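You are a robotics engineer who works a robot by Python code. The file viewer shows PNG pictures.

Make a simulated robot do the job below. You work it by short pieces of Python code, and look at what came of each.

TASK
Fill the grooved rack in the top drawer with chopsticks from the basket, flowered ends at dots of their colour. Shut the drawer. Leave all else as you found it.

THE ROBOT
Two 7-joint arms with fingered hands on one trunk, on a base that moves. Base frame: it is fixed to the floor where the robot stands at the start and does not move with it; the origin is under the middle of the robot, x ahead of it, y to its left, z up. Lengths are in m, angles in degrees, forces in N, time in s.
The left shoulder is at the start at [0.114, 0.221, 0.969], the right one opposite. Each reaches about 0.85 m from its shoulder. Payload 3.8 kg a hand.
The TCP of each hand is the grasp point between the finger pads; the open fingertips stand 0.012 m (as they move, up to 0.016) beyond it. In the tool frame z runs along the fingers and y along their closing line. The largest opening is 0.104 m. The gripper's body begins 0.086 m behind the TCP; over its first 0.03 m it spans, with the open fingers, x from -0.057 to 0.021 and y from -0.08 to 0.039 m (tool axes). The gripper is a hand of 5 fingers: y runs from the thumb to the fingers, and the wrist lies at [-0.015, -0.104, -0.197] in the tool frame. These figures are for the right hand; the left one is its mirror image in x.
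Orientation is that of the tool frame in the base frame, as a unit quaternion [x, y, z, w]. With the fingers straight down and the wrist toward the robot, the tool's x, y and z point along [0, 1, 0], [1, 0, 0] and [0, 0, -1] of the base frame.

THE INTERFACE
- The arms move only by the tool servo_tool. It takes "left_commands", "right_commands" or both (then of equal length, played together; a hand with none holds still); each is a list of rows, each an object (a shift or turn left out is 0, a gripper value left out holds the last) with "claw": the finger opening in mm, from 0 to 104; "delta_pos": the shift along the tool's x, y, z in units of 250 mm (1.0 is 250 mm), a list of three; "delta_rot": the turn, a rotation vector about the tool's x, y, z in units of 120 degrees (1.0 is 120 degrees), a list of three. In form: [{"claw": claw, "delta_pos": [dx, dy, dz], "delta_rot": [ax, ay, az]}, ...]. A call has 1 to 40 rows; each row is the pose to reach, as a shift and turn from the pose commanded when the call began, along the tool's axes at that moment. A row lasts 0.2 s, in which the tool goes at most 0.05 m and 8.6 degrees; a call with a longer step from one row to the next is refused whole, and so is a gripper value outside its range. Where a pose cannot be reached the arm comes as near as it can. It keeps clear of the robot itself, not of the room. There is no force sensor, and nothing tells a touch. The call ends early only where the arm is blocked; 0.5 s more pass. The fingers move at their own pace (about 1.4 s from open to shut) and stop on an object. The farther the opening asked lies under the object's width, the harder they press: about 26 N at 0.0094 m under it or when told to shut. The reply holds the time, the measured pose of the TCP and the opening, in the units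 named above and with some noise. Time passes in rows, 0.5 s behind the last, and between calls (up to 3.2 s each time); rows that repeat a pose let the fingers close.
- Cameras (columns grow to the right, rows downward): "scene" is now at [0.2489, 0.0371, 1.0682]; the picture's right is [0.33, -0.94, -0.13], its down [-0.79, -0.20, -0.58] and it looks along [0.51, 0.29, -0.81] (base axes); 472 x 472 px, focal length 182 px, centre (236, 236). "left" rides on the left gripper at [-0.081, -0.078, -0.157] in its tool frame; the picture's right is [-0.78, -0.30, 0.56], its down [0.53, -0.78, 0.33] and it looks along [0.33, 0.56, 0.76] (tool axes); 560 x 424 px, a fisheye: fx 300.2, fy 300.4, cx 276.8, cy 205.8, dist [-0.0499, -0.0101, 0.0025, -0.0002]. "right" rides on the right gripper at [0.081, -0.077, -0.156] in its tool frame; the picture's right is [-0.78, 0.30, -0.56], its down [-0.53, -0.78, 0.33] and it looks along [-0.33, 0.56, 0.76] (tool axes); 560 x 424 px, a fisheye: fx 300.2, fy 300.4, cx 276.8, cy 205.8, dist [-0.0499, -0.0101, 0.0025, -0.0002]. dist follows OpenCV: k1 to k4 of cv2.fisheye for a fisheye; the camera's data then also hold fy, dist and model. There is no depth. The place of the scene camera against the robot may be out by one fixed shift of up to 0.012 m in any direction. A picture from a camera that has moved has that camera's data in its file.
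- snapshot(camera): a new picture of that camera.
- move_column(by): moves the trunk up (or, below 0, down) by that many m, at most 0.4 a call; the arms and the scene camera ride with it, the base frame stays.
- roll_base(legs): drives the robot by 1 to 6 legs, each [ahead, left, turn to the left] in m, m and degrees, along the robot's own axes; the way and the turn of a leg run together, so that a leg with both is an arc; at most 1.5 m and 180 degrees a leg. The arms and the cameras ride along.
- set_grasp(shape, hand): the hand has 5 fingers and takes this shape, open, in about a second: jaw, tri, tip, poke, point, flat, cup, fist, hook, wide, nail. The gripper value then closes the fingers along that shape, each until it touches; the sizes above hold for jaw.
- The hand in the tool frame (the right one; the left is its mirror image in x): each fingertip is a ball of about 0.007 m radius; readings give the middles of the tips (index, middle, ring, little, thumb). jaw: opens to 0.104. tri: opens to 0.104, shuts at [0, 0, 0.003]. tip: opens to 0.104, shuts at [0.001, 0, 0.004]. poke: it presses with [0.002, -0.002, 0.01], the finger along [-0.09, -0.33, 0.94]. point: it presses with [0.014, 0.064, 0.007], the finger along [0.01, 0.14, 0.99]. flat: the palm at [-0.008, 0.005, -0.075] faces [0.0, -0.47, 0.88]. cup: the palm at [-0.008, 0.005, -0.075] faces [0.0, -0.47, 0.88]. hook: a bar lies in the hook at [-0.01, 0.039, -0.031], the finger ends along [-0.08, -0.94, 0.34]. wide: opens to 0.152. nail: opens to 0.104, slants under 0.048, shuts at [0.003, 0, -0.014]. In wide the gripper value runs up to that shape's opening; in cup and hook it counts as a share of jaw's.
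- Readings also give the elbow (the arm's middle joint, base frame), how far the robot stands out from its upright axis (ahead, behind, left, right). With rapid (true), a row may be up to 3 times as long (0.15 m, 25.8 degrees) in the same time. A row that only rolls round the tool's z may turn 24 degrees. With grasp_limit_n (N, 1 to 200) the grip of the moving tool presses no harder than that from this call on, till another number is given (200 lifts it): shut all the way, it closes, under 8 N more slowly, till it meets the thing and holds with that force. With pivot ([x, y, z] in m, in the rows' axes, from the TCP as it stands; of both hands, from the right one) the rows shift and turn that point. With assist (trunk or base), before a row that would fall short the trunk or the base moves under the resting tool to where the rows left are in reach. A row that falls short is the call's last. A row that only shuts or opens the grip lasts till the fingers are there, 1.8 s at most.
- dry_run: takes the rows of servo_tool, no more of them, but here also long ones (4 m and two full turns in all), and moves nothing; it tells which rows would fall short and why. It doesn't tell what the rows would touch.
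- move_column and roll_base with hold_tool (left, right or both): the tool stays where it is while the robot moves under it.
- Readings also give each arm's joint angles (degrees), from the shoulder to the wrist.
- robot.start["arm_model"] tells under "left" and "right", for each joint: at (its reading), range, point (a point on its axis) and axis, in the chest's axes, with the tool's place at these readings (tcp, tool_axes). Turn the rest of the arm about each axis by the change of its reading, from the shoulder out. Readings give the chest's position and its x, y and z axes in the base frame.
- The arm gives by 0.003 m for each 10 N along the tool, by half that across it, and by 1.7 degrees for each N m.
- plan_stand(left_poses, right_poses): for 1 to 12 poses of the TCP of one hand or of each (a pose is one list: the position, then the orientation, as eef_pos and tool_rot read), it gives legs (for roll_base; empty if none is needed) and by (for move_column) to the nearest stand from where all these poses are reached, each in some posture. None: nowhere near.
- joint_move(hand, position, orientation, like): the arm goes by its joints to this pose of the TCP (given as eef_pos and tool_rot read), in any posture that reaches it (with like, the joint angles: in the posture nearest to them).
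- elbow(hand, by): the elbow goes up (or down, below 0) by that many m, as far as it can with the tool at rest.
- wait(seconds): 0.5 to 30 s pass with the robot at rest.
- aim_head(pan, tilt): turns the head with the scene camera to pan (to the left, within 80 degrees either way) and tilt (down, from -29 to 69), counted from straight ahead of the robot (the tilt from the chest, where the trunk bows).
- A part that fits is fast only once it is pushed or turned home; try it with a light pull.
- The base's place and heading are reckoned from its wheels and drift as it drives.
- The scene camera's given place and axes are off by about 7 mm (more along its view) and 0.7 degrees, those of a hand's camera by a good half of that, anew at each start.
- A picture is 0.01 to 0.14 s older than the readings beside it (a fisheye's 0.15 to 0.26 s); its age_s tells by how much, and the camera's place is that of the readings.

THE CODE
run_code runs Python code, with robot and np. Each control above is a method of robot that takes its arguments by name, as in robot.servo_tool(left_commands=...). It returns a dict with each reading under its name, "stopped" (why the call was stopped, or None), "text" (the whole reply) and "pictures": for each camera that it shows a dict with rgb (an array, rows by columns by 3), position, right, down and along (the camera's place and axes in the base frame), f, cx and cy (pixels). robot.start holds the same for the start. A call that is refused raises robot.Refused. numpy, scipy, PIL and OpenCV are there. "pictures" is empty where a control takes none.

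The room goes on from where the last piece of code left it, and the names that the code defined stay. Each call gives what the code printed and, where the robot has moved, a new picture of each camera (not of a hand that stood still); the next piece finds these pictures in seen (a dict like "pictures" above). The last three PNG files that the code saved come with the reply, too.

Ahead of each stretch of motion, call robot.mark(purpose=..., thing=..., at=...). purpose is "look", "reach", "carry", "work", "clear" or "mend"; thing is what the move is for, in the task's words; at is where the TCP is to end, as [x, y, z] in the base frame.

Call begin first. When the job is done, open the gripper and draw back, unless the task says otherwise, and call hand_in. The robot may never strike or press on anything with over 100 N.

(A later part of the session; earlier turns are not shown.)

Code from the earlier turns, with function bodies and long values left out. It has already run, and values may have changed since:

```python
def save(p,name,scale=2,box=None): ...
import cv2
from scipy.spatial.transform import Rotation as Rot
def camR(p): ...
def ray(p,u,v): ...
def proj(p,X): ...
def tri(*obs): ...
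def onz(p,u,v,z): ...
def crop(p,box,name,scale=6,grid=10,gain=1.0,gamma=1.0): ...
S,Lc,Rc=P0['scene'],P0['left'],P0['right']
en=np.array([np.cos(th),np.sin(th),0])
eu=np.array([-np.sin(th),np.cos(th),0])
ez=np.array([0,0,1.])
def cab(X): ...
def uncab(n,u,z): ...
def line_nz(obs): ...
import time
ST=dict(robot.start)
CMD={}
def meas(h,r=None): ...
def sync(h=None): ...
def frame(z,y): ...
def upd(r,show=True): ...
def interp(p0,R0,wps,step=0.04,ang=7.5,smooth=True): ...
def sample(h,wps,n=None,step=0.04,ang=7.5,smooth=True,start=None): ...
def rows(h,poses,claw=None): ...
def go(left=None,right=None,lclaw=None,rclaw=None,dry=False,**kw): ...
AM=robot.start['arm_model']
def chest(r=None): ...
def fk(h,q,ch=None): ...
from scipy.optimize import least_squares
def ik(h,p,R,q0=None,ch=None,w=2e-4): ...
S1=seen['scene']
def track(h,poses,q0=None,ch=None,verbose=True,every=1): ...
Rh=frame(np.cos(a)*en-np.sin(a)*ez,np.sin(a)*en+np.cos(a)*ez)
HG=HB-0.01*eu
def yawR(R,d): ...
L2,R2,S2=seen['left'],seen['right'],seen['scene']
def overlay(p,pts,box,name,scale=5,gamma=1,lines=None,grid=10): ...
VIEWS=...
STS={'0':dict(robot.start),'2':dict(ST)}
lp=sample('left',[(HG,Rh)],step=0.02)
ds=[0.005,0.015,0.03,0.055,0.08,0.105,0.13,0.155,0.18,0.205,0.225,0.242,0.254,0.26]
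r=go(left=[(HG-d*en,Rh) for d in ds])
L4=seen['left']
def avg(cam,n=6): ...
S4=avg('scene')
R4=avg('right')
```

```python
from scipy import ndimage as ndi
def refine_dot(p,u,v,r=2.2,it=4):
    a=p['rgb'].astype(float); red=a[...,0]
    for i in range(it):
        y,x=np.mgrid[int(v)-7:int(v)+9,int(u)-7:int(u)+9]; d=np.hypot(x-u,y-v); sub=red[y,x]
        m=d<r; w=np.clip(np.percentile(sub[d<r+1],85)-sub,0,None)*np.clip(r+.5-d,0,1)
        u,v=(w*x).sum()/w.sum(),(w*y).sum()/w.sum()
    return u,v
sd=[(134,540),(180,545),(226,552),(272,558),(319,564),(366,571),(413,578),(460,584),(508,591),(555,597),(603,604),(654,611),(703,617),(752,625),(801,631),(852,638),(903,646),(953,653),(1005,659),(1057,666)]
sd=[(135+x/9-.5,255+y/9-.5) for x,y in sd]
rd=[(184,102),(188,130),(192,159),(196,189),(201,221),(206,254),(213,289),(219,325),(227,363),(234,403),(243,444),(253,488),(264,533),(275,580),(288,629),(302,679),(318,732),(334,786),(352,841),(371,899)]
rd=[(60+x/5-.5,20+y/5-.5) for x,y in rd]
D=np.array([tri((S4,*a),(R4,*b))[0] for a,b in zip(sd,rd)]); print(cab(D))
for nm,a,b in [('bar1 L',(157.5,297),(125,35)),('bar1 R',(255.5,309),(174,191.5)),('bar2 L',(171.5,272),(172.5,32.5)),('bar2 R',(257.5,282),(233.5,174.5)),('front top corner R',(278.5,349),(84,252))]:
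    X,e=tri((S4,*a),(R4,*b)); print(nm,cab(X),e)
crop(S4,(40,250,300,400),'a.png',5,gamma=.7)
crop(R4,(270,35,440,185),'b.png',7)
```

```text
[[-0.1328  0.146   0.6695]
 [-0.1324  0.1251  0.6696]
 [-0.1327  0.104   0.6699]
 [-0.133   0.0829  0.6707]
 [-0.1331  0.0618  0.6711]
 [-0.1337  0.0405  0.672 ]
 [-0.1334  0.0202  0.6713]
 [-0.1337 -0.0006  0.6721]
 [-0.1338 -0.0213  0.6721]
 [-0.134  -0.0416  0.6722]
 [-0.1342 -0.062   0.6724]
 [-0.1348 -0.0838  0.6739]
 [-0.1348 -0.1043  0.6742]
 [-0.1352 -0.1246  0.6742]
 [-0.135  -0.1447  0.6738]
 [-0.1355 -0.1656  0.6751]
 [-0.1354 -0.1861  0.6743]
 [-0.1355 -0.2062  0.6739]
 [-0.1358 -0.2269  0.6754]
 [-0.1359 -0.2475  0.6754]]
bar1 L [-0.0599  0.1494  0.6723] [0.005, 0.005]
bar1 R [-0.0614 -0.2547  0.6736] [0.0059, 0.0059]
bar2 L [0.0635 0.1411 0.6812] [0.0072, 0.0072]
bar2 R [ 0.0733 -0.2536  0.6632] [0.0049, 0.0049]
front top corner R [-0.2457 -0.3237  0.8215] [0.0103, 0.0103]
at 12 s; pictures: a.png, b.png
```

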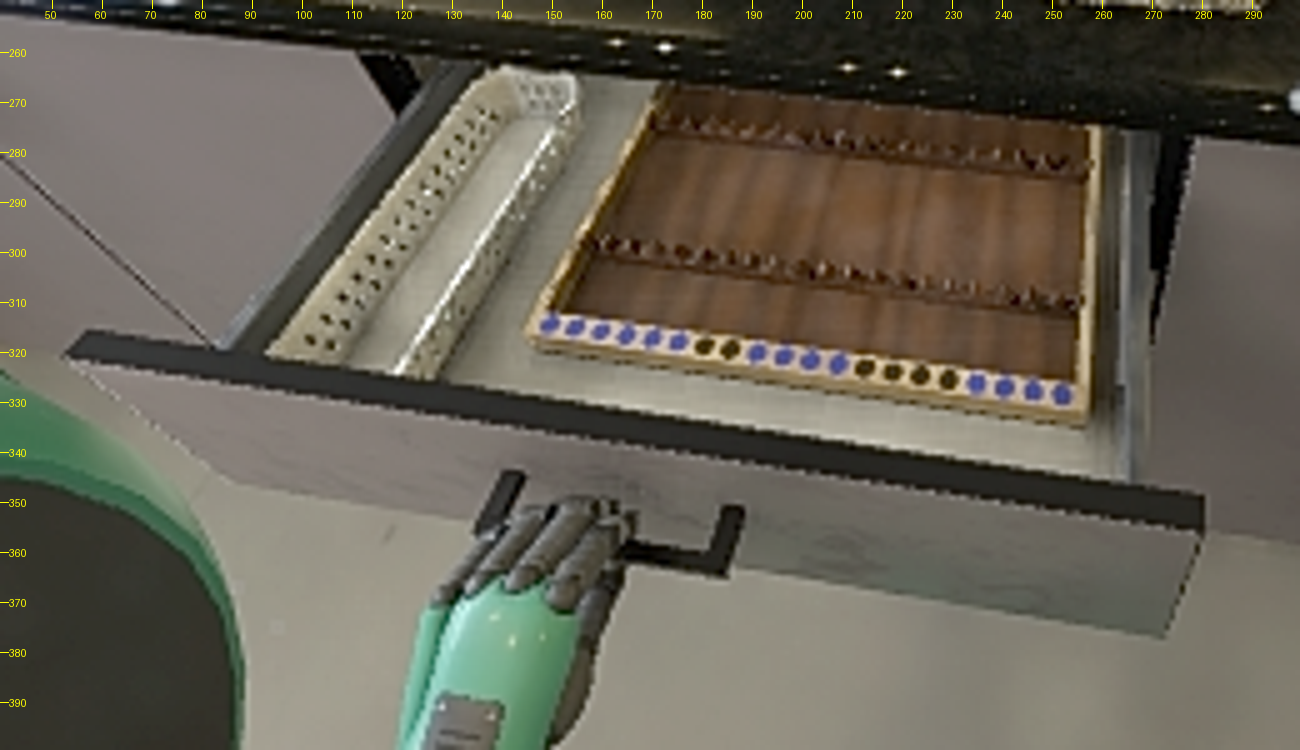

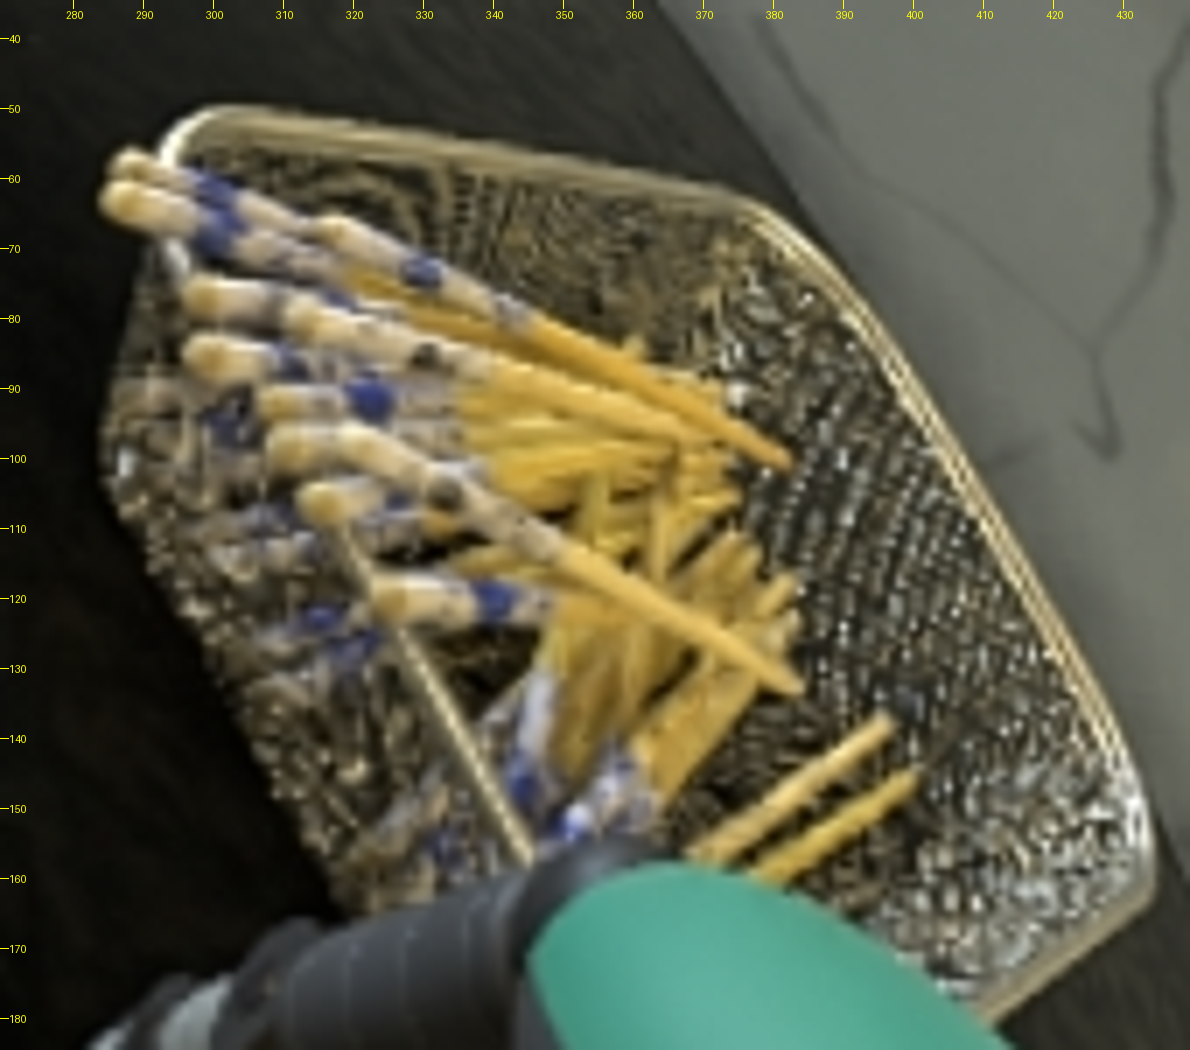

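```python
VIEWS.update(S4=('scene',S4),R4=('right',R4)); STS['4']=dict(ST)
ds=[0.268,0.285,0.305,0.322,0.334,0.34]
lp=[(HG-d*en+[0,0,-0.001],Rh) for d in ds]
track('left',lp); go(left=lp,dry=True)
def RL(tilt=0,yaw=0,roll=0):
    """left hand pinch: x along the stick (to its tip), tilt>0: fingers point forward; roll>0: wrist leans to the left"""
    R=frame(-ez,-eu)
    return Rot.from_rotvec(ez*np.radians(yaw))*Rot.from_rotvec(-eu*np.radians(tilt))*Rot.from_rotvec(-en*np.radians(roll))*R
print(RL(15).apply([0,0,1]),RL(0,0,15).apply([0,0,-1]))
cp,cR=chest()
tests={'lean':(uncab(0.02,-0.26,0.95),RL()),'hover':(uncab(0.08,-0.28,1.03),RL()),'bottomR':(uncab(0.14,-0.38,0.875),RL(10)),'bottomR0':(uncab(0.12,-0.36,0.875),RL(0)),'bottomL':(uncab(0.14,-0.24,0.875),RL(0,0,-15)),
 'mid':(uncab(-0.26,-0.2,0.9),RL()),'gR':(uncab(-0.18,-0.25,0.675),RL(10,0,15)),'gM':(uncab(-0.18,-0.05,0.675),RL(0)),'gL':(uncab(-0.18,0.146,0.675),RL(0)),'gL2':(uncab(-0.26,0.146,0.75),RL(0))}
for turn in(0,-15,-25):
    Z=Rot.from_euler('z',turn,degrees=True).as_matrix(); ch=(Z@cp,Z@cR); print('turn',turn)
    for k,(p,R) in tests.items():
        q,e,a=ik('left',p,R,[40,40,50,70,20,-70,0],ch); print('  ',k,np.round(q),round(e,3),round(a,1),cab(fk('left',q,ch)[2][3]))
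```

```text
0 [-56.  17.  -3. 103.  36.  54. -18.] 0.0 0.0 elb [-0.1944  0.3043  1.0371]
1 [-58.  15.  -3. 103.  33.  56. -16.] 0.0 0.0 elb [-0.2018  0.2966  1.0441]
2 [-60.  17.  -5. 103.  35.  59. -18.] 0.0 0.0 elb [-0.2051  0.3036  1.0531]
3 [-61.  18.  -7. 102.  36.  63. -19.] 0.0 0.0 elb [-0.2067  0.3105  1.0599]
4 [-62.  20.  -9. 101.  38.  65. -20.] 0.0 0.0 elb [-0.2064  0.3177  1.0642]
5 [-62.  21. -10. 101.  39.  67. -20.] 0.0 0.0 elb [-0.2059  0.3216  1.0661]
every row is in reach
left fingertips at the last pose, as now bent (base frame): [[0.152, 0.288, 0.745], [0.147, 0.299, 0.744], [0.144, 0.316, 0.746], [0.133, 0.33, 0.756], [0.145, 0.288, 0.736]]
[ 0.2532  0.0538 -0.9659] [-0.0538  0.2532  0.9659]
turn 0
   lean [ 55.  19. -24.  72.  65. -93. -53.] 0.0 0.0 [-0.2445 -0.0195  1.0388]
   hover [ 78.  12. -29.  44.  67. -93. -60.] 0.0 0.0 [-0.2019 -0.0657  1.1367]
   bottomR [ 78.  -5. -34.  11.  66. -53. -82.] 0.008 8.8 [-0.2205 -0.1539  1.1359]
   bottomR0 [ 78.  -4. -25.  11.  59. -62. -79.] 0.009 10.0 [-0.2163 -0.1438  1.1382]
   bottomL [ 81.   4. -42.  11.  63. -69. -79.] 0.008 9.5 [-0.2059 -0.1135  1.1485]
   mid [ -4.  28.  -5. 141.  59. -96. -39.] 0.0 0.0 [-0.4722  0.0819  0.9382]
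   gR [ -4.  17. -12.  94.  66. -59. -89.] 0.0 0.0 [-0.4873  0.0287  0.9167]
   gM [ -6.  20.  11.  93.  59. -85. -91.] 0.0 0.0 [-0.4898  0.0561  0.926 ]
   gL [   2.   29.   31.   67.   60.  -98. -117.] 0.0 0.0 [-0.446   0.0975  0.9499]
   gL2 [ -22.   28.   41.   95.   73. -103. -106.] 0.0 0.0 [-0.546   0.1185  0.967 ]
turn -15
   lean [  37.   28.   -1.   90.   62. -100.  -50.] 0.0 0.0 [-0.2299 -0.0308  0.9968]
   hover [  59.   25.   -5.   70.   58. -105.  -52.] 0.0 0.0 [-0.1749 -0.0765  1.0668]
   bottomR [ 65.  18. -29.  39.  63. -68. -69.] 0.0 0.0 [-0.1732 -0.127   1.079 ]
   bottomR0 [ 68.  19. -30.  33.  69. -75. -68.] 0.0 0.0 [-0.1673 -0.1266  1.0929]
   bottomL [ 68.  23. -20.  33.  49. -87. -72.] 0.0 0.0 [-0.1622 -0.1021  1.0981]
   mid [ -14.    9.   20.  142.   61. -113.  -49.] 0.007 9.3 [-0.4705 -0.0012  0.9182]
   gR [-20.  20.   1. 103.  72. -52. -89.] 0.0 0.0 [-0.4695  0.0514  0.9386]
   gM [-23.  18.  28. 100.  65. -81. -92.] 0.0 0.0 [-0.4859  0.0599  0.9457]
   gL [ -12.   23.   56.   71.   59. -101. -121.] 0.0 0.0 [-0.4295  0.0689  0.9462]
   gL2 [ -31.   15.   62.   97.   72. -106. -113.] 0.0 0.0 [-0.5261  0.0806  0.9701]
turn -25
   lean [ 22.  40.  11.  99.  69. -98. -46.] 0.0 0.0 [-0.2185 -0.0097  0.9961]
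   hover [  48.   33.    9.   82.   59. -109.  -50.] 0.0 0.0 [-0.1611 -0.0859  1.0408]
   bottomR [ 49.  28. -10.  59.  55. -75. -64.] 0.0 0.0 [-0.1679 -0.1224  1.0302]
   bottomR0 [ 50.  26.  -3.  55.  54. -85. -63.] 0.0 0.0 [-0.1662 -0.1285  1.0334]
   bottomL [ 50.  31.   2.  54.  42. -96. -69.] 0.0 0.0 [-0.1585 -0.1024  1.0436]
   mid [ -22.    6.   36.  142.   72. -113.  -51.] 0.012 14.9 [-0.4668 -0.0045  0.9299]
   gR [-27.   5.  19. 107.  69. -60. -96.] 0.0 0.0 [-0.4906  0.0025  0.9391]
   gM [ -24.    3.   47.  102.   60.  -90. -100.] 0.0 0.0 [-0.4833 -0.0011  0.9354]
   gL [ -14.   17.   75.   70.   52. -106. -128.] 0.0 0.0 [-0.4034  0.0341  0.941 ]
   gL2 [ -32.    7.   77.   94.   69. -111. -119.] 0.0 0.0 [-0.5022  0.0457  0.9661]
at 12 s; pictures: scene
```

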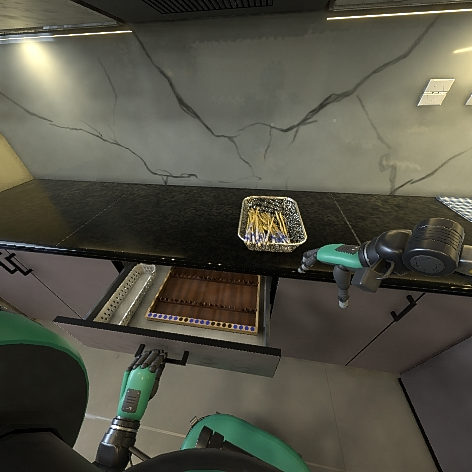

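```python
robot.mark(purpose="work",thing="top drawer",at=list(lp[-1][0]))
r=go(left=lp)
p0=CMD['left'][0]
from scipy.spatial.transform import Slerp
Rt=RL(10); sl=Slerp([0,1],Rot.concatenate([Rh,Rt]))
print(np.degrees((Rh.inv()*Rt).magnitude()))
w=[(p0-0.018*en+[0,0,0.012],Rh),(p0-0.024*en+[0,0,0.05],Rh),(p0-0.022*en+[0,0,0.115],sl(0.12)),(uncab(-0.30,-0.03,0.875),sl(0.5)),(uncab(-0.19,-0.08,0.86),sl(0.9))]
lp2=sample('left',w,step=0.04)
track('left',lp2,every=2); d=go(left=lp2,dry=True)
```

```text
t 13.5 stopped None
  left [0.1505, 0.2914, 0.7412] [0.557, 0.687, 0.365, 0.29] gap 0.0018 q [-62.0, 14.5, -4.9, 99.6, 30.7, 64.1, -15.1] elb [-0.2161, 0.2918, 1.0595]
  right [0.4405, -0.0577, 0.9714] [0.342, 0.94, -0.001, 0.001] gap 0.1038 q [86.3, 53.6, -85.8, 121.1, -108.6, 55.2, -158.9] elb [0.232, -0.4413, 1.1713]
  err left [ 2.4911  2.3715 -3.3   ] 0.77
98.4210581181494
0 [-64.  37. -22. 106.  53.  79. -31.] 0.0 0.0 elb [-0.1791  0.3874  1.0871]
2 [-64.  74. -41. 127.  71.  98. -51.] 0.0 0.0 elb [-0.0481  0.4972  1.1425]
4 [-64.  94. -43. 135.  78.  98. -55.] 0.0 0.0 elb [0.0419 0.5143 1.178 ]
6 [-51. 112. -50. 141.  87.  90. -54.] 0.0 0.0 elb [0.1202 0.5006 1.2331]
8 [  41.  118. -113.  142.   67.   40.  -38.] 0.0021 2.6 elb [-0.04    0.4923  1.2835]
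10 [ 110.  144. -141.  142.  -81.   32.   98.] 0.0011 1.2 elb [-0.1747  0.4101  1.1195]
12 [ 115.  119. -140.  137.  -91.   34.  118.] 0.0 0.0 elb [-0.0721  0.487   1.1353]
13 [ 117.  105. -141.  132.  -87.   34.  121.] 0.0 0.0 elb [-0.0079  0.5087  1.1568]
every row is in reach
left fingertips at the last pose, as now bent (base frame): [[0.328, 0.253, 0.857], [0.343, 0.26, 0.862], [0.359, 0.264, 0.866], [0.372, 0.266, 0.883], [0.33, 0.264, 0.858]]
at 13 s; pictures: scene, left
```

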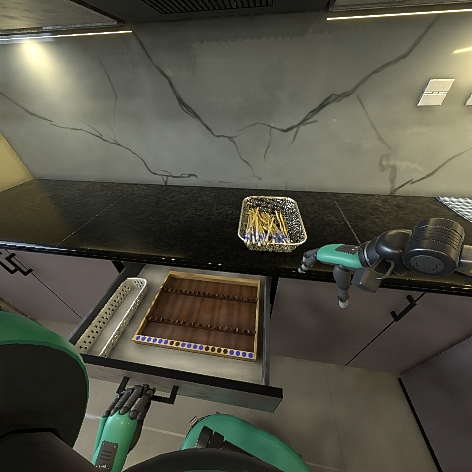

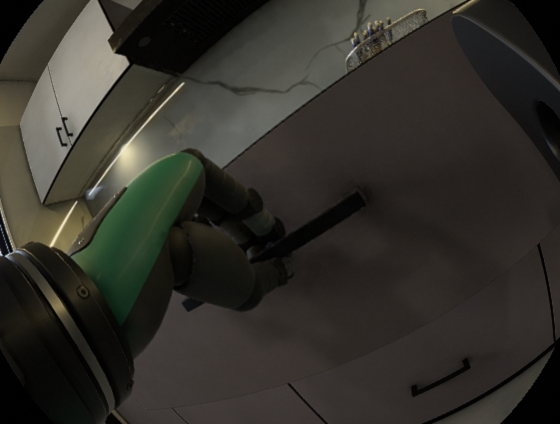

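```python
S5=avg('scene');R5=avg('right');L5=seen['left']; VIEWS.update(S5=('scene',S5),R5=('right',R5),L5=('left',L5)); STS['5']=dict(ST)
DO=0.335
HP=np.array([[-0.006,0.028,0.004,0.008],[0.011,0.028,0.004,0.008],[0.028,0.028,0,0.008],[0.043,0.03,-0.013,0.008],[0,-0.028,0.003,0.008],[-0.005,-0.042,-0.035,0.011],[-0.005,-0.045,-0.075,0.017],
 [-0.012,0.042,-0.025,0.009],[0.043,0.04,-0.035,0.009],[-0.012,0.028,-0.072,0.012],[0.045,0.022,-0.075,0.012],[0.015,-0.02,-0.1,0.04],[0.015,-0.06,-0.14,0.04],[0.015,-0.104,-0.197,0.05],[-0.09,-0.085,-0.165,0.035]])
def boxd(P,lo,hi):
    d=np.maximum(np.maximum(np.array(lo)-P,P-np.array(hi)),0); return np.linalg.norm(d,axis=-1)
def clear(p,R,pts=HP):
    P=cab(p+R.apply(pts[:,:3])); r=pts[:,3]
    B={'front':([-DO-0.005,-0.325,0.63],[-DO+0.018,0.325,0.825]),'counter':([-0.022,-2,0.825],[0.6,2,0.863]),'wallR':([-DO,-0.305,0.63],[0,-0.28,0.76]),'wallL':([-DO,0.28,0.63],[0,0.305,0.76])}
    return {k:round(float((boxd(P,*b)-r).min()),3) for k,b in B.items()}
for uu,zz in [(0.12,0.87),(0.18,0.87)]:
    w=[(p0-0.018*en+[0,0,0.012],Rh),(p0-0.024*en+0.03*eu+[0,0,0.05],sl(0.08)),(uncab(-0.385,uu*0.8,0.85),sl(0.35)),(uncab(-0.31,uu,zz),sl(0.6)),(uncab(-0.21,uu*0.5,0.865),sl(0.85)),(uncab(-0.15,-0.02,0.87),sl(0.97))]
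    lp2=sample('left',w,step=0.04)
    qs=track('left',lp2,every=1); print([clear(*x)['front'] for x in lp2],clear(*lp2[-1]))
```

```text
0 [-64.  41. -23. 106.  55.  80. -32.] 0.0 0.0 elb [-0.1676  0.4041  1.0918]
1 [-64.  64. -34. 113.  68.  91. -39.] 0.0 0.0 elb [-0.0896  0.4763  1.1244]
2 [-64.  79. -41. 116.  74.  98. -41.] 0.0 0.0 elb [-0.0238  0.5051  1.1518]
3 [-64.  92. -46. 118.  78. 103. -41.] 0.0 0.0 elb [0.0319 0.5141 1.1754]
4 [-64. 102. -51. 119.  79. 106. -40.] 0.0 0.0 elb [0.076  0.5123 1.1943]
5 [-59. 109. -58. 120.  79. 105. -39.] 0.0 0.0 elb [0.1053 0.5063 1.2151]
6 [-56. 117. -62. 121.  80. 103. -36.] 0.0 0.0 elb [0.1376 0.494  1.2389]
7 [-52. 125. -64. 121.  80.  98. -33.] 0.0 0.0 elb [0.1639 0.4769 1.2664]
8 [-47. 131. -64. 122.  79.  90. -29.] 0.0 0.0 elb [0.1778 0.4601 1.2943]
9 [-41. 136. -61. 122.  77.  80. -26.] 0.0 0.0 elb [0.1825 0.4447 1.3209]
10 [-36. 140. -56. 123.  75.  69. -21.] 0.0 0.0 elb [0.1852 0.4293 1.3427]
11 [-33. 142. -49. 122.  71.  59. -15.] 0.0 0.0 elb [0.1848 0.4179 1.3584]
12 [-31. 144. -41. 121.  67.  50.  -8.] 0.0 0.0 elb [0.1865 0.4098 1.3663]
13 [-30. 144. -33. 120.  62.  42.  -1.] 0.0 0.0 elb [0.1882 0.4048 1.3703]
14 [-31. 145. -24. 119.  54.  35.  10.] 0.0 0.0 elb [0.193  0.4007 1.3703]
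[0.019, 0.019, 0.021, 0.028, 0.035, 0.04, 0.034, 0.021, 0.024, 0.033, 0.059, 0.086, 0.112, 0.137, 0.157] {'front': 0.157, 'counter': 0.084, 'wallR': 0.247, 'wallL': 0.283}
0 [-64.  40. -23. 106.  55.  79. -32.] 0.0 0.0 elb [-0.1691  0.402   1.0911]
1 [-64.  63. -34. 112.  68.  91. -39.] 0.0 0.0 elb [-0.0913  0.4753  1.1237]
2 [-64.  80. -41. 115.  75. 100. -39.] 0.0 0.0 elb [-0.021   0.5059  1.1531]
3 [-64.  93. -48. 115.  79. 106. -36.] 0.0 0.0 elb [0.0362 0.5143 1.1776]
4 [-64. 102. -53. 113.  81. 109. -33.] 0.0 0.0 elb [0.0761 0.5123 1.1953]
5 [-60. 108. -60. 111.  80. 109. -31.] 0.0 0.0 elb [0.1007 0.5075 1.2122]
6 [-58. 114. -63. 110.  81. 107. -28.] 0.0 0.0 elb [0.1279 0.4985 1.2304]
7 [-56. 121. -65. 110.  81. 104. -26.] 0.0 0.0 elb [0.154  0.4854 1.2498]
8 [-53. 127. -65. 110.  79.  98. -23.] 0.0 0.0 elb [0.1738 0.4708 1.2697]
9 [-43. 131. -65. 111.  74.  87. -20.] 0.0 0.0 elb [0.1703 0.461  1.3026]
10 [-35. 134. -61. 114.  69.  74. -17.] 0.0 0.0 elb [0.1669 0.4488 1.3307]
11 [-31. 137. -54. 116.  65.  62. -12.] 0.0 0.0 elb [0.1662 0.437  1.3498]
12 [-29. 140. -47. 117.  62.  53.  -7.] 0.0 0.0 elb [0.1698 0.4271 1.3601]
13 [-30. 143. -40. 118.  62.  48.  -3.] 0.0 0.0 elb [0.1815 0.4144 1.3655]
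14 [-31. 145. -32. 119.  60.  42.   2.] 0.0 0.0 elb [0.19   0.404  1.3696]
15 [-31. 145. -24. 119.  54.  35.  10.] 0.0 0.0 elb [0.1934 0.4002 1.3704]
[0.019, 0.02, 0.021, 0.028, 0.035, 0.039, 0.035, 0.021, 0.023, 0.031, 0.054, 0.08, 0.103, 0.124, 0.144, 0.157] {'front': 0.157, 'counter': 0.084, 'wallR': 0.247, 'wallL': 0.283}
at 13 s; pictures: none, as the robot has not moved
```

```python
def trunk_d(P,r):
    # rough trunk: box in the robot's frame
    x,y,hd=ST['robot x, y, heading']; Z=Rot.from_euler('z',-hd,degrees=True); Q=Z.apply(P-[x,y,0])
    return boxd(Q,[-0.15,-0.13,0.5],[0.11,0.13,1.25])-r
def cost_terms(q):
    p,Rm,J=fk('left',q); P=np.vstack([p+HP[:,:3]@Rm.T,[J[3]+(J[5]-J[3])*s for s in(0,.33,.66)]]); r=np.r_[HP[:,3],0.055,0.04,0.04]
    C=cab(P)
    d1=boxd(C,[-DO-0.005,-0.325,0.4],[-DO+0.018,0.325,0.825])-r
    d2=trunk_d(P,r)
    return np.r_[np.clip(0.025-d1,0,None),np.clip(0.01-d2,0,None)]
pA=p0-0.018*en+[0,0,0.012]
qA=np.array([-63.5,22,-10,101,37,68,-20.]); qA,e,a=ik('left',pA,Rh,qA); print(qA,e,a)
pF=uncab(-0.15,-0.02,0.87); qF,e,a=ik('left',pF,RL(12),[0,28,10,115,59,-90,-55]); print(qF,e,a)
N=12; rg=np.array(AM['left']['range'])
Q0=np.array([qA+(qF-qA)*s for s in np.linspace(0,1,N+1)])
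for i in range(1,N): Q0[i,1]+=25*np.sin(np.pi*i/N); Q0[i,3]+=10*np.sin(np.pi*i/N); Q0[i,0]-=20*np.sin(np.pi*i/N)
lo=np.tile(rg[:,0]+2.5,N-1);hi=np.tile(rg[:,1]-6,N-1)
def f(x):
    Q=np.vstack([qA,x.reshape(-1,7),qF]); W=np.array([1.5,1.5,1,1,.5,.5,.5])
    Ps=np.array([fk('left',q)[0] for q in Q])
    return np.r_[(np.diff(Q,axis=0)*W).ravel()*0.002,np.diff(Ps,axis=0).ravel()*1.0,np.concatenate([cost_terms(q) for q in Q[1:-1]])*12,np.concatenate([cost_terms(q) for q in (Q[1:]+Q[:-1])/2])*12]
t0=time.time(); sol=least_squares(f,np.clip(Q0[1:-1].ravel(),lo+.1,hi-.1),bounds=(lo,hi),max_nfev=40); print(time.time()-t0,sol.cost)
Q=np.vstack([qA,sol.x.reshape(-1,7),qF])
for q in Q:
    p,Rm,J=fk('left',q); print(np.round(q),cab(p),Rm[:,2],clear(p,Rot.from_matrix(Rm))['front'],round(cost_terms(q).max(),3),J[3])
```

```text
[-63.8928  28.7129 -16.1393 102.6951  46.061   73.4578 -25.8951] 1.0259150258358639e-08 0.0
[ -9.8239  33.6668  23.8506 119.2661  74.001  -92.3646 -75.8749] 2.6220193447766826e-08 0.0
73.6646318435669 0.3142049484989883
[-64.  29. -16. 103.  46.  73. -26.] [-0.3829 -0.0093  0.7565] [ 0.8013  0.1703 -0.5736] 0.016 0.02 [-0.1967  0.3545  1.0788]
[-62.  33. -17.  89.  26. 103. -22.] [-0.4362 -0.0064  0.8229] [ 0.9871  0.0001 -0.1606] 0.082 0.0 [-0.1831  0.3718  1.0737]
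[-59.  24.  -6. 107.  29.  75. -33.] [-0.3064 -0.0184  0.839 ] [ 0.9417  0.257  -0.2173] -0.001 0.026 [-0.1928  0.3383  1.0565]
[-62.  44. -13. 116.  28.  62. -12.] [-0.3292 -0.1128  0.8383] [ 0.8361 -0.3529 -0.4202] -0.008 0.033 [-0.1495  0.4202  1.0877]
[-63.  41. -17. 116.  24.  65.  32.] [-0.3831 -0.1495  0.8682] [ 0.6339 -0.7518 -0.1817] 0.025 0.0 [-0.1629  0.4081  1.0898]
[-60.  41. -11. 122.  24.  55.  23.] [-0.3165 -0.1551  0.8814] [ 0.6869 -0.6718 -0.2775] 0.026 0.0 [-0.1544  0.4088  1.0768]
[-59.  42.  -1. 130.  28.  30.  15.] [-0.2589 -0.1604  0.8749] [ 0.6272 -0.5695 -0.5314] 0.029 0.0 [-0.1446  0.4179  1.0763]
[-53.  44.   3. 133.  40.  11.   5.] [-0.2168 -0.1521  0.8563] [ 0.5399 -0.47   -0.6984] 0.046 0.0 [-0.1262  0.4247  1.0623]
[-45.  43.  11. 136.  54. -19. -10.] [-0.1914 -0.1343  0.8484] [ 0.3444 -0.3245 -0.881 ] 0.078 0.0 [-0.1065  0.4262  1.044 ]
[-37.  42.  16. 134.  63. -41. -25.] [-0.1774 -0.108   0.85  ] [ 0.2247 -0.1793 -0.9579] 0.101 0.0 [-0.0836  0.4223  1.0212]
[-27.  39.  19. 130.  69. -60. -42.] [-0.167  -0.0792  0.8553] [ 0.1732 -0.0645 -0.9828] 0.122 0.0 [-0.0586  0.4145  0.9989]
[-19.  37.  22. 125.  72. -76. -59.] [-0.1581 -0.0496  0.8622] [ 0.1712  0.0123 -0.9852] 0.142 0.0 [-0.0304  0.4044  0.9791]
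[-10.  34.  24. 119.  74. -92. -76.] [-0.15 -0.02  0.87] [ 0.2033  0.0432 -0.9782] 0.155 0.0 [0.0013 0.3932 0.9634]
at 13 s; pictures: none, as the robot has not moved
```

```python
def RP(pit,yaw):
    a=np.radians(pit); return yawR(frame(np.cos(a)*en-np.sin(a)*ez,np.sin(a)*en+np.cos(a)*ez),yaw)
def ikb(h,p,R,q0,ch=None,qb=None,w=6e-4):
    rg=np.array(AM[h]['range']); Rt=R.as_matrix(); q0=np.array(q0,float)
    def f(q):
        pp,RR,_=fk(h,q,ch); return np.r_[(pp-p)*30,3*cv2.Rodrigues(Rt.T@RR)[0].ravel(),(q-q0)*w*0.3,(q[1]-25)*w*0.5]
    s=least_squares(f,np.clip(q0,rg[:,0]+2.1,rg[:,1]-2.1),bounds=(rg[:,0]+2,rg[:,1]-2),max_nfev=40)
    return s.x,np.linalg.norm(s.fun[:3])/30,np.degrees(np.linalg.norm(s.fun[3:6])/3)
def trackb(h,poses,q0=None,ch=None,every=1):
    q=np.array(q0 if q0 is not None else ST[h+'_joint angles'])
    for i,(p,R) in enumerate(poses):
        q,e,a=ikb(h,p,R,q,ch)
        if i%every==0 or i==len(poses)-1: print(i,np.round(q),round(e,4),round(a,1),'elb',fk(h,q,ch)[2][3],min(clear(p,R).items(),key=lambda x:x[1]))
    return q
w=[(pA,Rh),(uncab(-0.388,-0.02,0.81),RP(25,-15)),(uncab(-0.375,-0.06,0.872),RP(14,-35)),(uncab(-0.28,-0.09,0.90),RP(22,-42)),(uncab(-0.19,-0.10,0.875),RP(48,-55)),(uncab(-0.15,-0.08,0.85),RL(15,8))]
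lp2=sample('left',w,step=0.04,ang=8)
trackb('left',lp2); d=go(left=lp2,dry=True)
```

```text
0 [-64.  33. -18. 103.  46.  77. -26.] 0.0 0.0 elb [-0.1883  0.3715  1.0829] ('front', 0.017)
1 [-64.  41. -21. 104.  45.  83. -25.] 0.0 0.0 elb [-0.1665  0.4053  1.0918] ('front', 0.02)
2 [-64.  48. -23. 105.  43.  87. -25.] 0.0 0.0 elb [-0.1457  0.4301  1.1001] ('front', 0.025)
3 [-64.  53. -24. 107.  40.  89. -24.] 0.0 0.0 elb [-0.126   0.4489  1.1078] ('front', 0.04)
4 [-64.  57. -23. 109.  36.  90. -23.] 0.0 0.0 elb [-0.1108  0.4611  1.1134] ('front', 0.038)
5 [-64.  63. -21. 112.  36.  88. -22.] 0.0 0.0 elb [-0.088   0.4763  1.1218] ('front', 0.032)
6 [-64.  74. -20. 119.  45.  84. -25.] 0.0 0.0 elb [-0.04    0.4989  1.1399] ('front', 0.031)
7 [-64.  83. -15. 123.  55.  80. -25.] 0.0 0.0 elb [0.0073 0.5107 1.1572] ('front', 0.037)
8 [-46.  95. -31. 125.  65.  78. -25.] 0.0 0.0 elb [0.0609 0.5138 1.1863] ('front', 0.045)
9 [-26.  99. -43. 126.  68.  66. -20.] 0.0 0.0 elb [0.0666 0.5134 1.2077] ('front', 0.045)
10 [-10.  99. -51. 126.  66.  53. -13.] 0.0 0.0 elb [0.06   0.5135 1.2178] ('front', 0.06)
11 [ -1. 100. -54. 125.  63.  41.  -5.] 0.0 0.0 elb [0.0564 0.5132 1.2252] ('front', 0.081)
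12 [  7. 100. -56. 126.  57.  31.  -2.] 0.0 0.0 elb [0.0513 0.5133 1.2279] ('front', 0.089)
13 [ 15. 100. -59. 126.  45.  21.   8.] 0.0 0.0 elb [0.0466 0.5137 1.2253] ('front', 0.097)
14 [ 13.  99. -52. 126.  24.  13.  27.] 0.0 0.0 elb [0.0503 0.5136 1.2249] ('counter', 0.092)
15 [ -7. 102. -30. 126.   3.   8.  48.] 0.0 0.0 elb [0.0707 0.5102 1.2395] ('counter', 0.085)
16 [-22. 109. -15. 126. -10.   6.  63.] 0.0 0.0 elb [0.1019 0.4995 1.2664] ('counter', 0.081)
17 [-28. 119.  -9. 126. -18.   3.  74.] 0.0 0.0 elb [0.1357 0.4795 1.2971] ('counter', 0.079)
every row is in reach
left fingertips at the last pose, as now bent (base frame): [[0.368, 0.262, 0.847], [0.382, 0.268, 0.852], [0.398, 0.272, 0.857], [0.411, 0.272, 0.874], [0.37, 0.273, 0.849]]
at 13 s; pictures: scene
```

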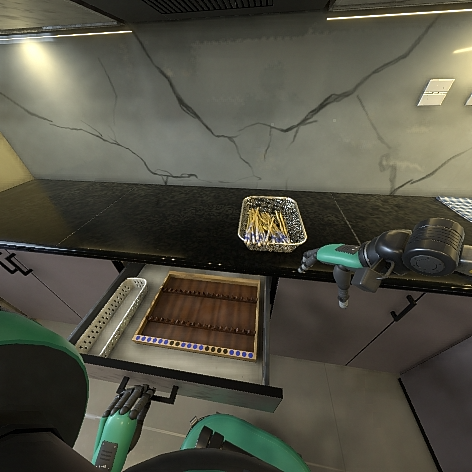

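```python
robot.mark(purpose="clear",thing="top drawer handle",at=list(lp2[-1][0]))
ps=[CMD['left']]+sample('left',[(pA,Rh)],n=1)+sample('left',w[1:],step=0.04,ang=8,start=(pA,Rh))
r=go(left=ps,lclaw=[36,40]+[42]*(len(ps)-2))
```

```text
t 19.1 stopped None
  left [0.3729, 0.2652, 0.8496] [0.976, 0.174, 0.127, -0.023] gap 0.0413 q [-33.3, 132.5, -10.2, 125.8, 78.6, 12.3, -14.4] elb [0.1776, 0.4413, 1.3368]
  right [0.4389, -0.0579, 0.9718] [0.342, 0.94, -0.001, 0.001] gap 0.1038 q [86.6, 53.5, -86.5, 121.0, -108.7, 54.7, -158.8] elb [0.2297, -0.4396, 1.1747]
  err left [-0.0108  0.6386 -0.4   ] 0.28
at 19 s; pictures: scene, left
```

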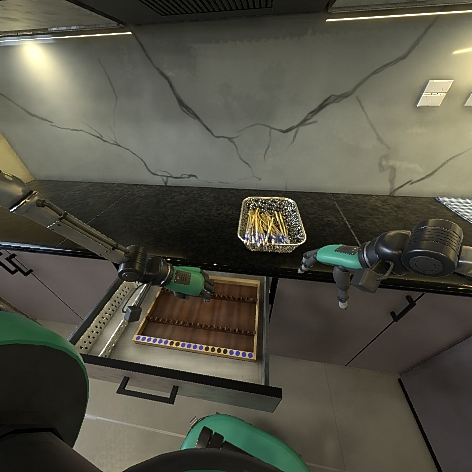

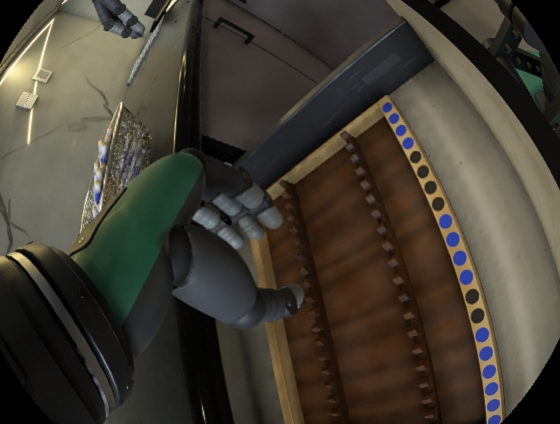

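```python
L6=avg('left');S6=avg('scene');R6=avg('right'); VIEWS.update(S6=('scene',S6),R6=('right',R6),L6=('left',L6)); STS['6']=dict(ST)
crop(L6,(260,80,460,260),'a.png',6,gamma=.55); crop(L6,(270,240,520,424),'b.png',5.5,gamma=.55); crop(R6,(40,0,280,290),'c.png',4.5,gamma=.6)
```

```text
at 19 s; pictures: a.png, b.png, c.png
```

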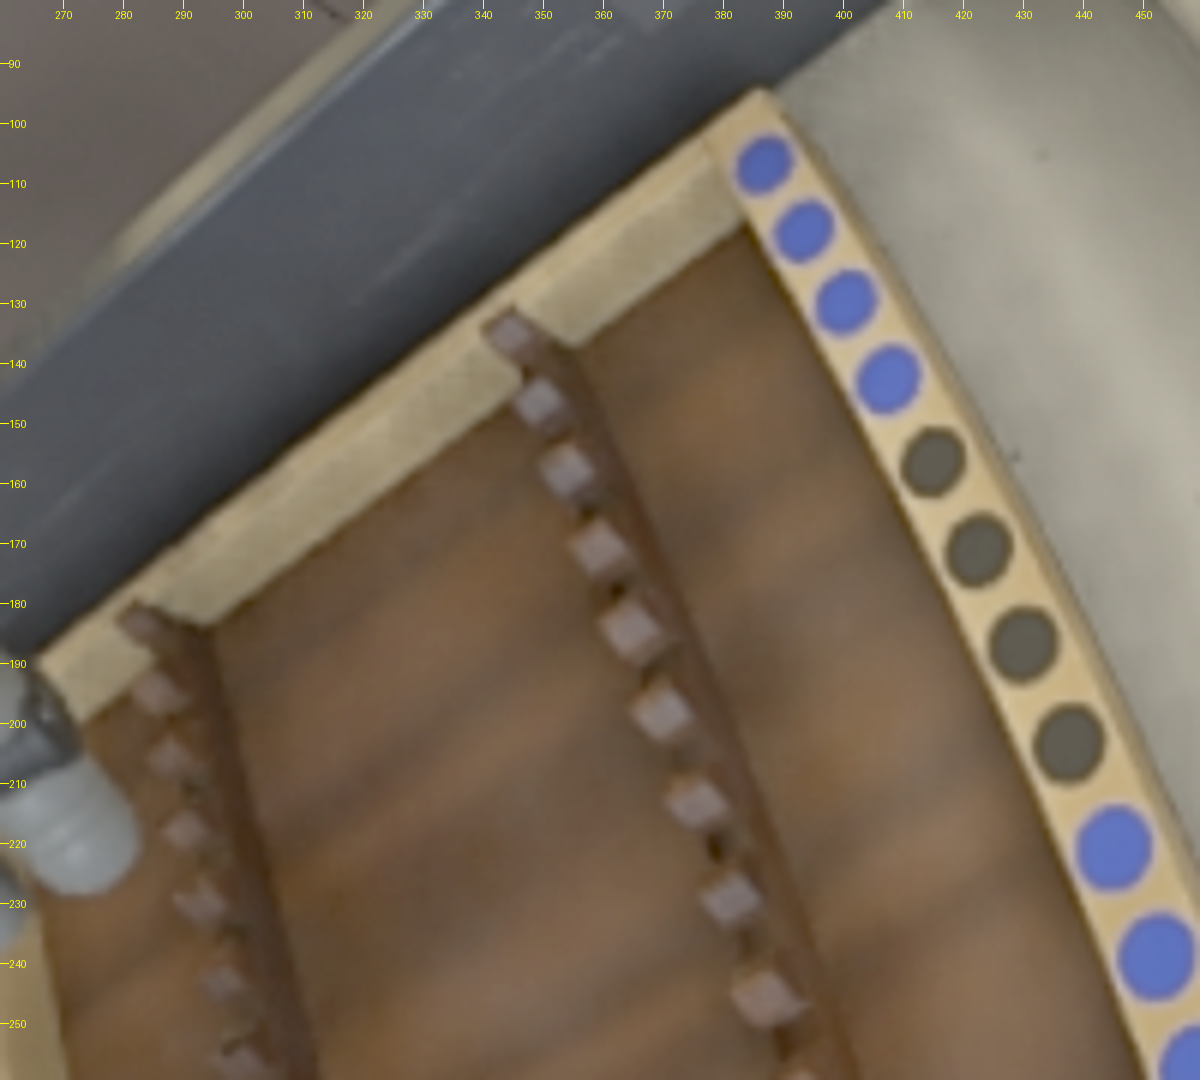

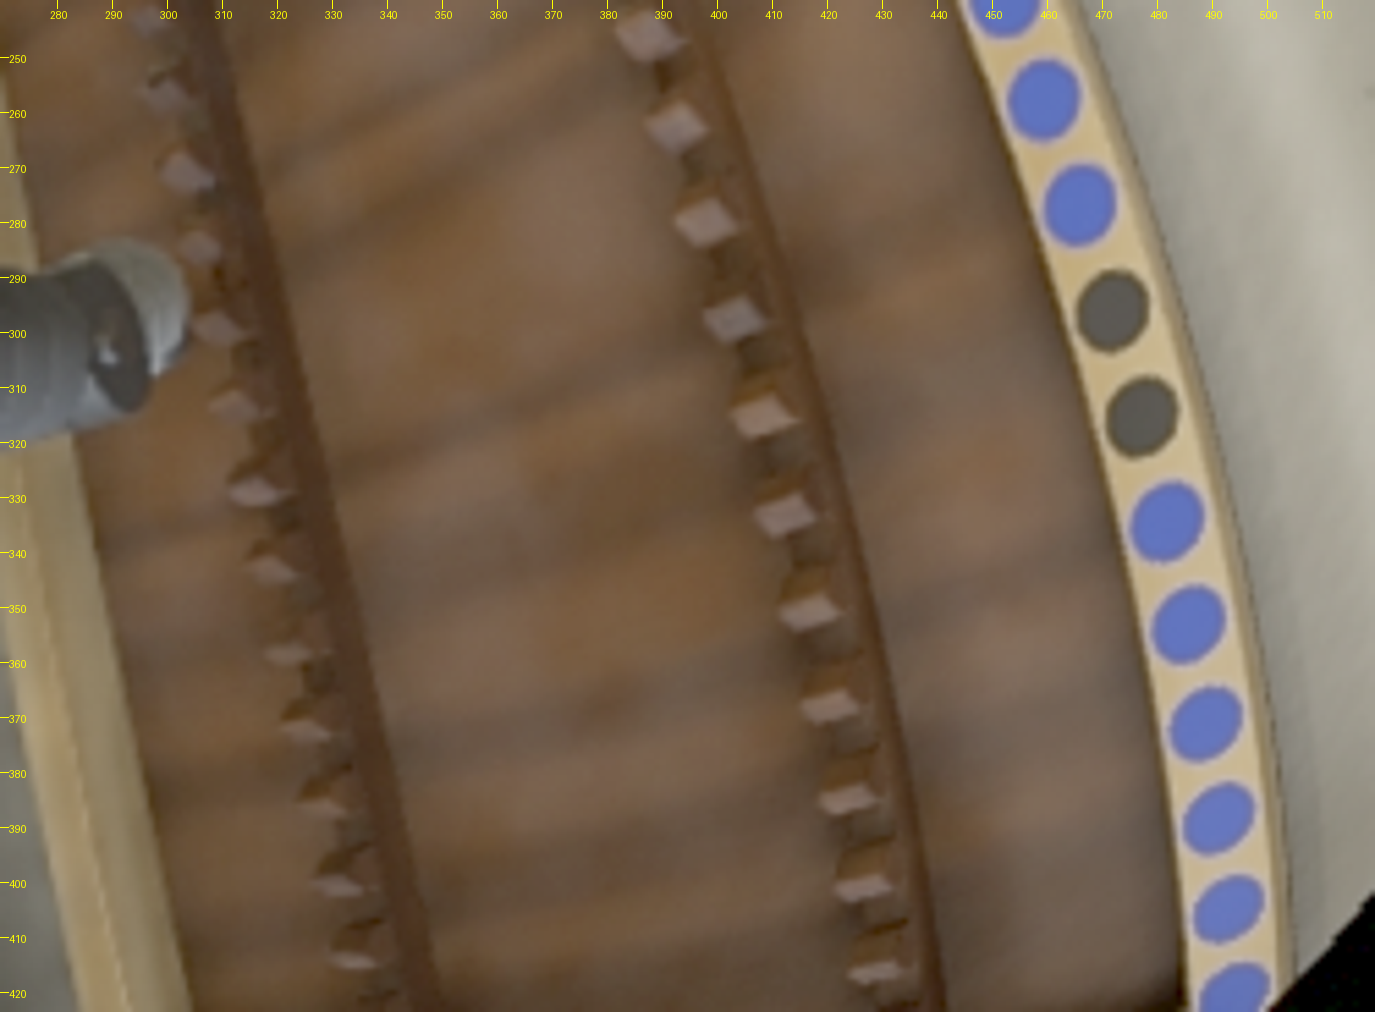

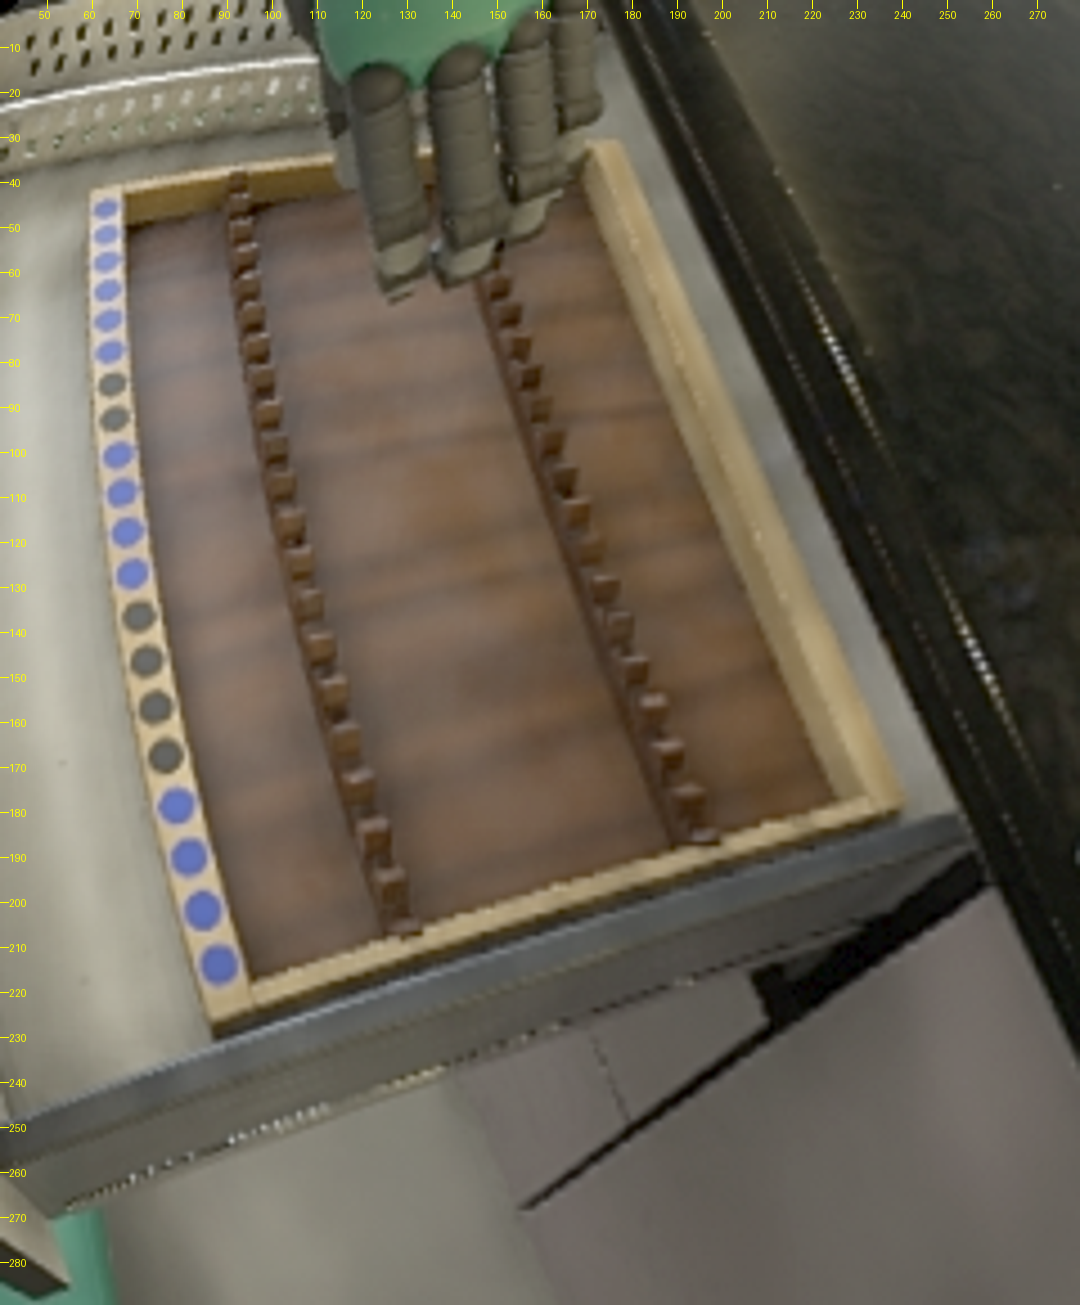

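```python
def px(box0,scale,pts): return [(box0[0]+x/scale-.5,box0[1]+y/scale-.5) for x,y in pts]
l6d=px((270,240),5.5,[(1230,996),(1228,909),(1218,818),(1206,724),(1189,624),(1167,522),(1142,417),(1112,311),(1080,205),(1044,100)])+px((260,80),6,[(1156,957),(1114,848),(1069,744),(1023,645),(979,550),(933,462),(888,379),(846,302),(804,231),(764,165)])
r6d=px((40,0),4.5,[(106,209),(106,235),(106,262),(107,290),(108,320),(110,352),(112,384),(115,418),(118,454),(122,493),(127,533),(132,574),(139,617),(147,661),(156,707),(166,756),(177,805),(189,857),(203,910),(219,965)])
crop(S6,(125,262,270,372),'a.png',9,gamma=.7)
crop(Lc,(215,150,335,370),'b.png',5.5,gamma=.5); crop(Rc,(215,160,345,370),'c.png',5.5,gamma=.6)
print(proj(Lc,meas('left',STS['0'])[0]+meas('left',STS['0'])[1].apply(STS['0']['left_fingertips'])))
print(proj(Rc,meas('right',STS['0'])[0]+meas('right',STS['0'])[1].apply(STS['0']['right_fingertips'])))
print(proj(L6,meas('left')[0]+meas('left')[1].apply(ST['left_fingertips'])))
```

```text
[[263.8599 188.1974]
 [245.8232 200.8484]
 [226.8723 210.3664]
 [197.3816 216.2263]
 [309.0178 345.3618]]
[[292.0783 190.6534]
 [307.4562 202.3002]
 [325.2658 212.9594]
 [356.9341 216.7658]
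 [244.9924 347.7266]]
[[276.7097 222.7819]
 [257.3547 233.1541]
 [237.2783 243.8408]
 [211.3184 247.0305]
 [295.6592 301.3419]]
at 19 s; pictures: a.png, b.png, c.png
```

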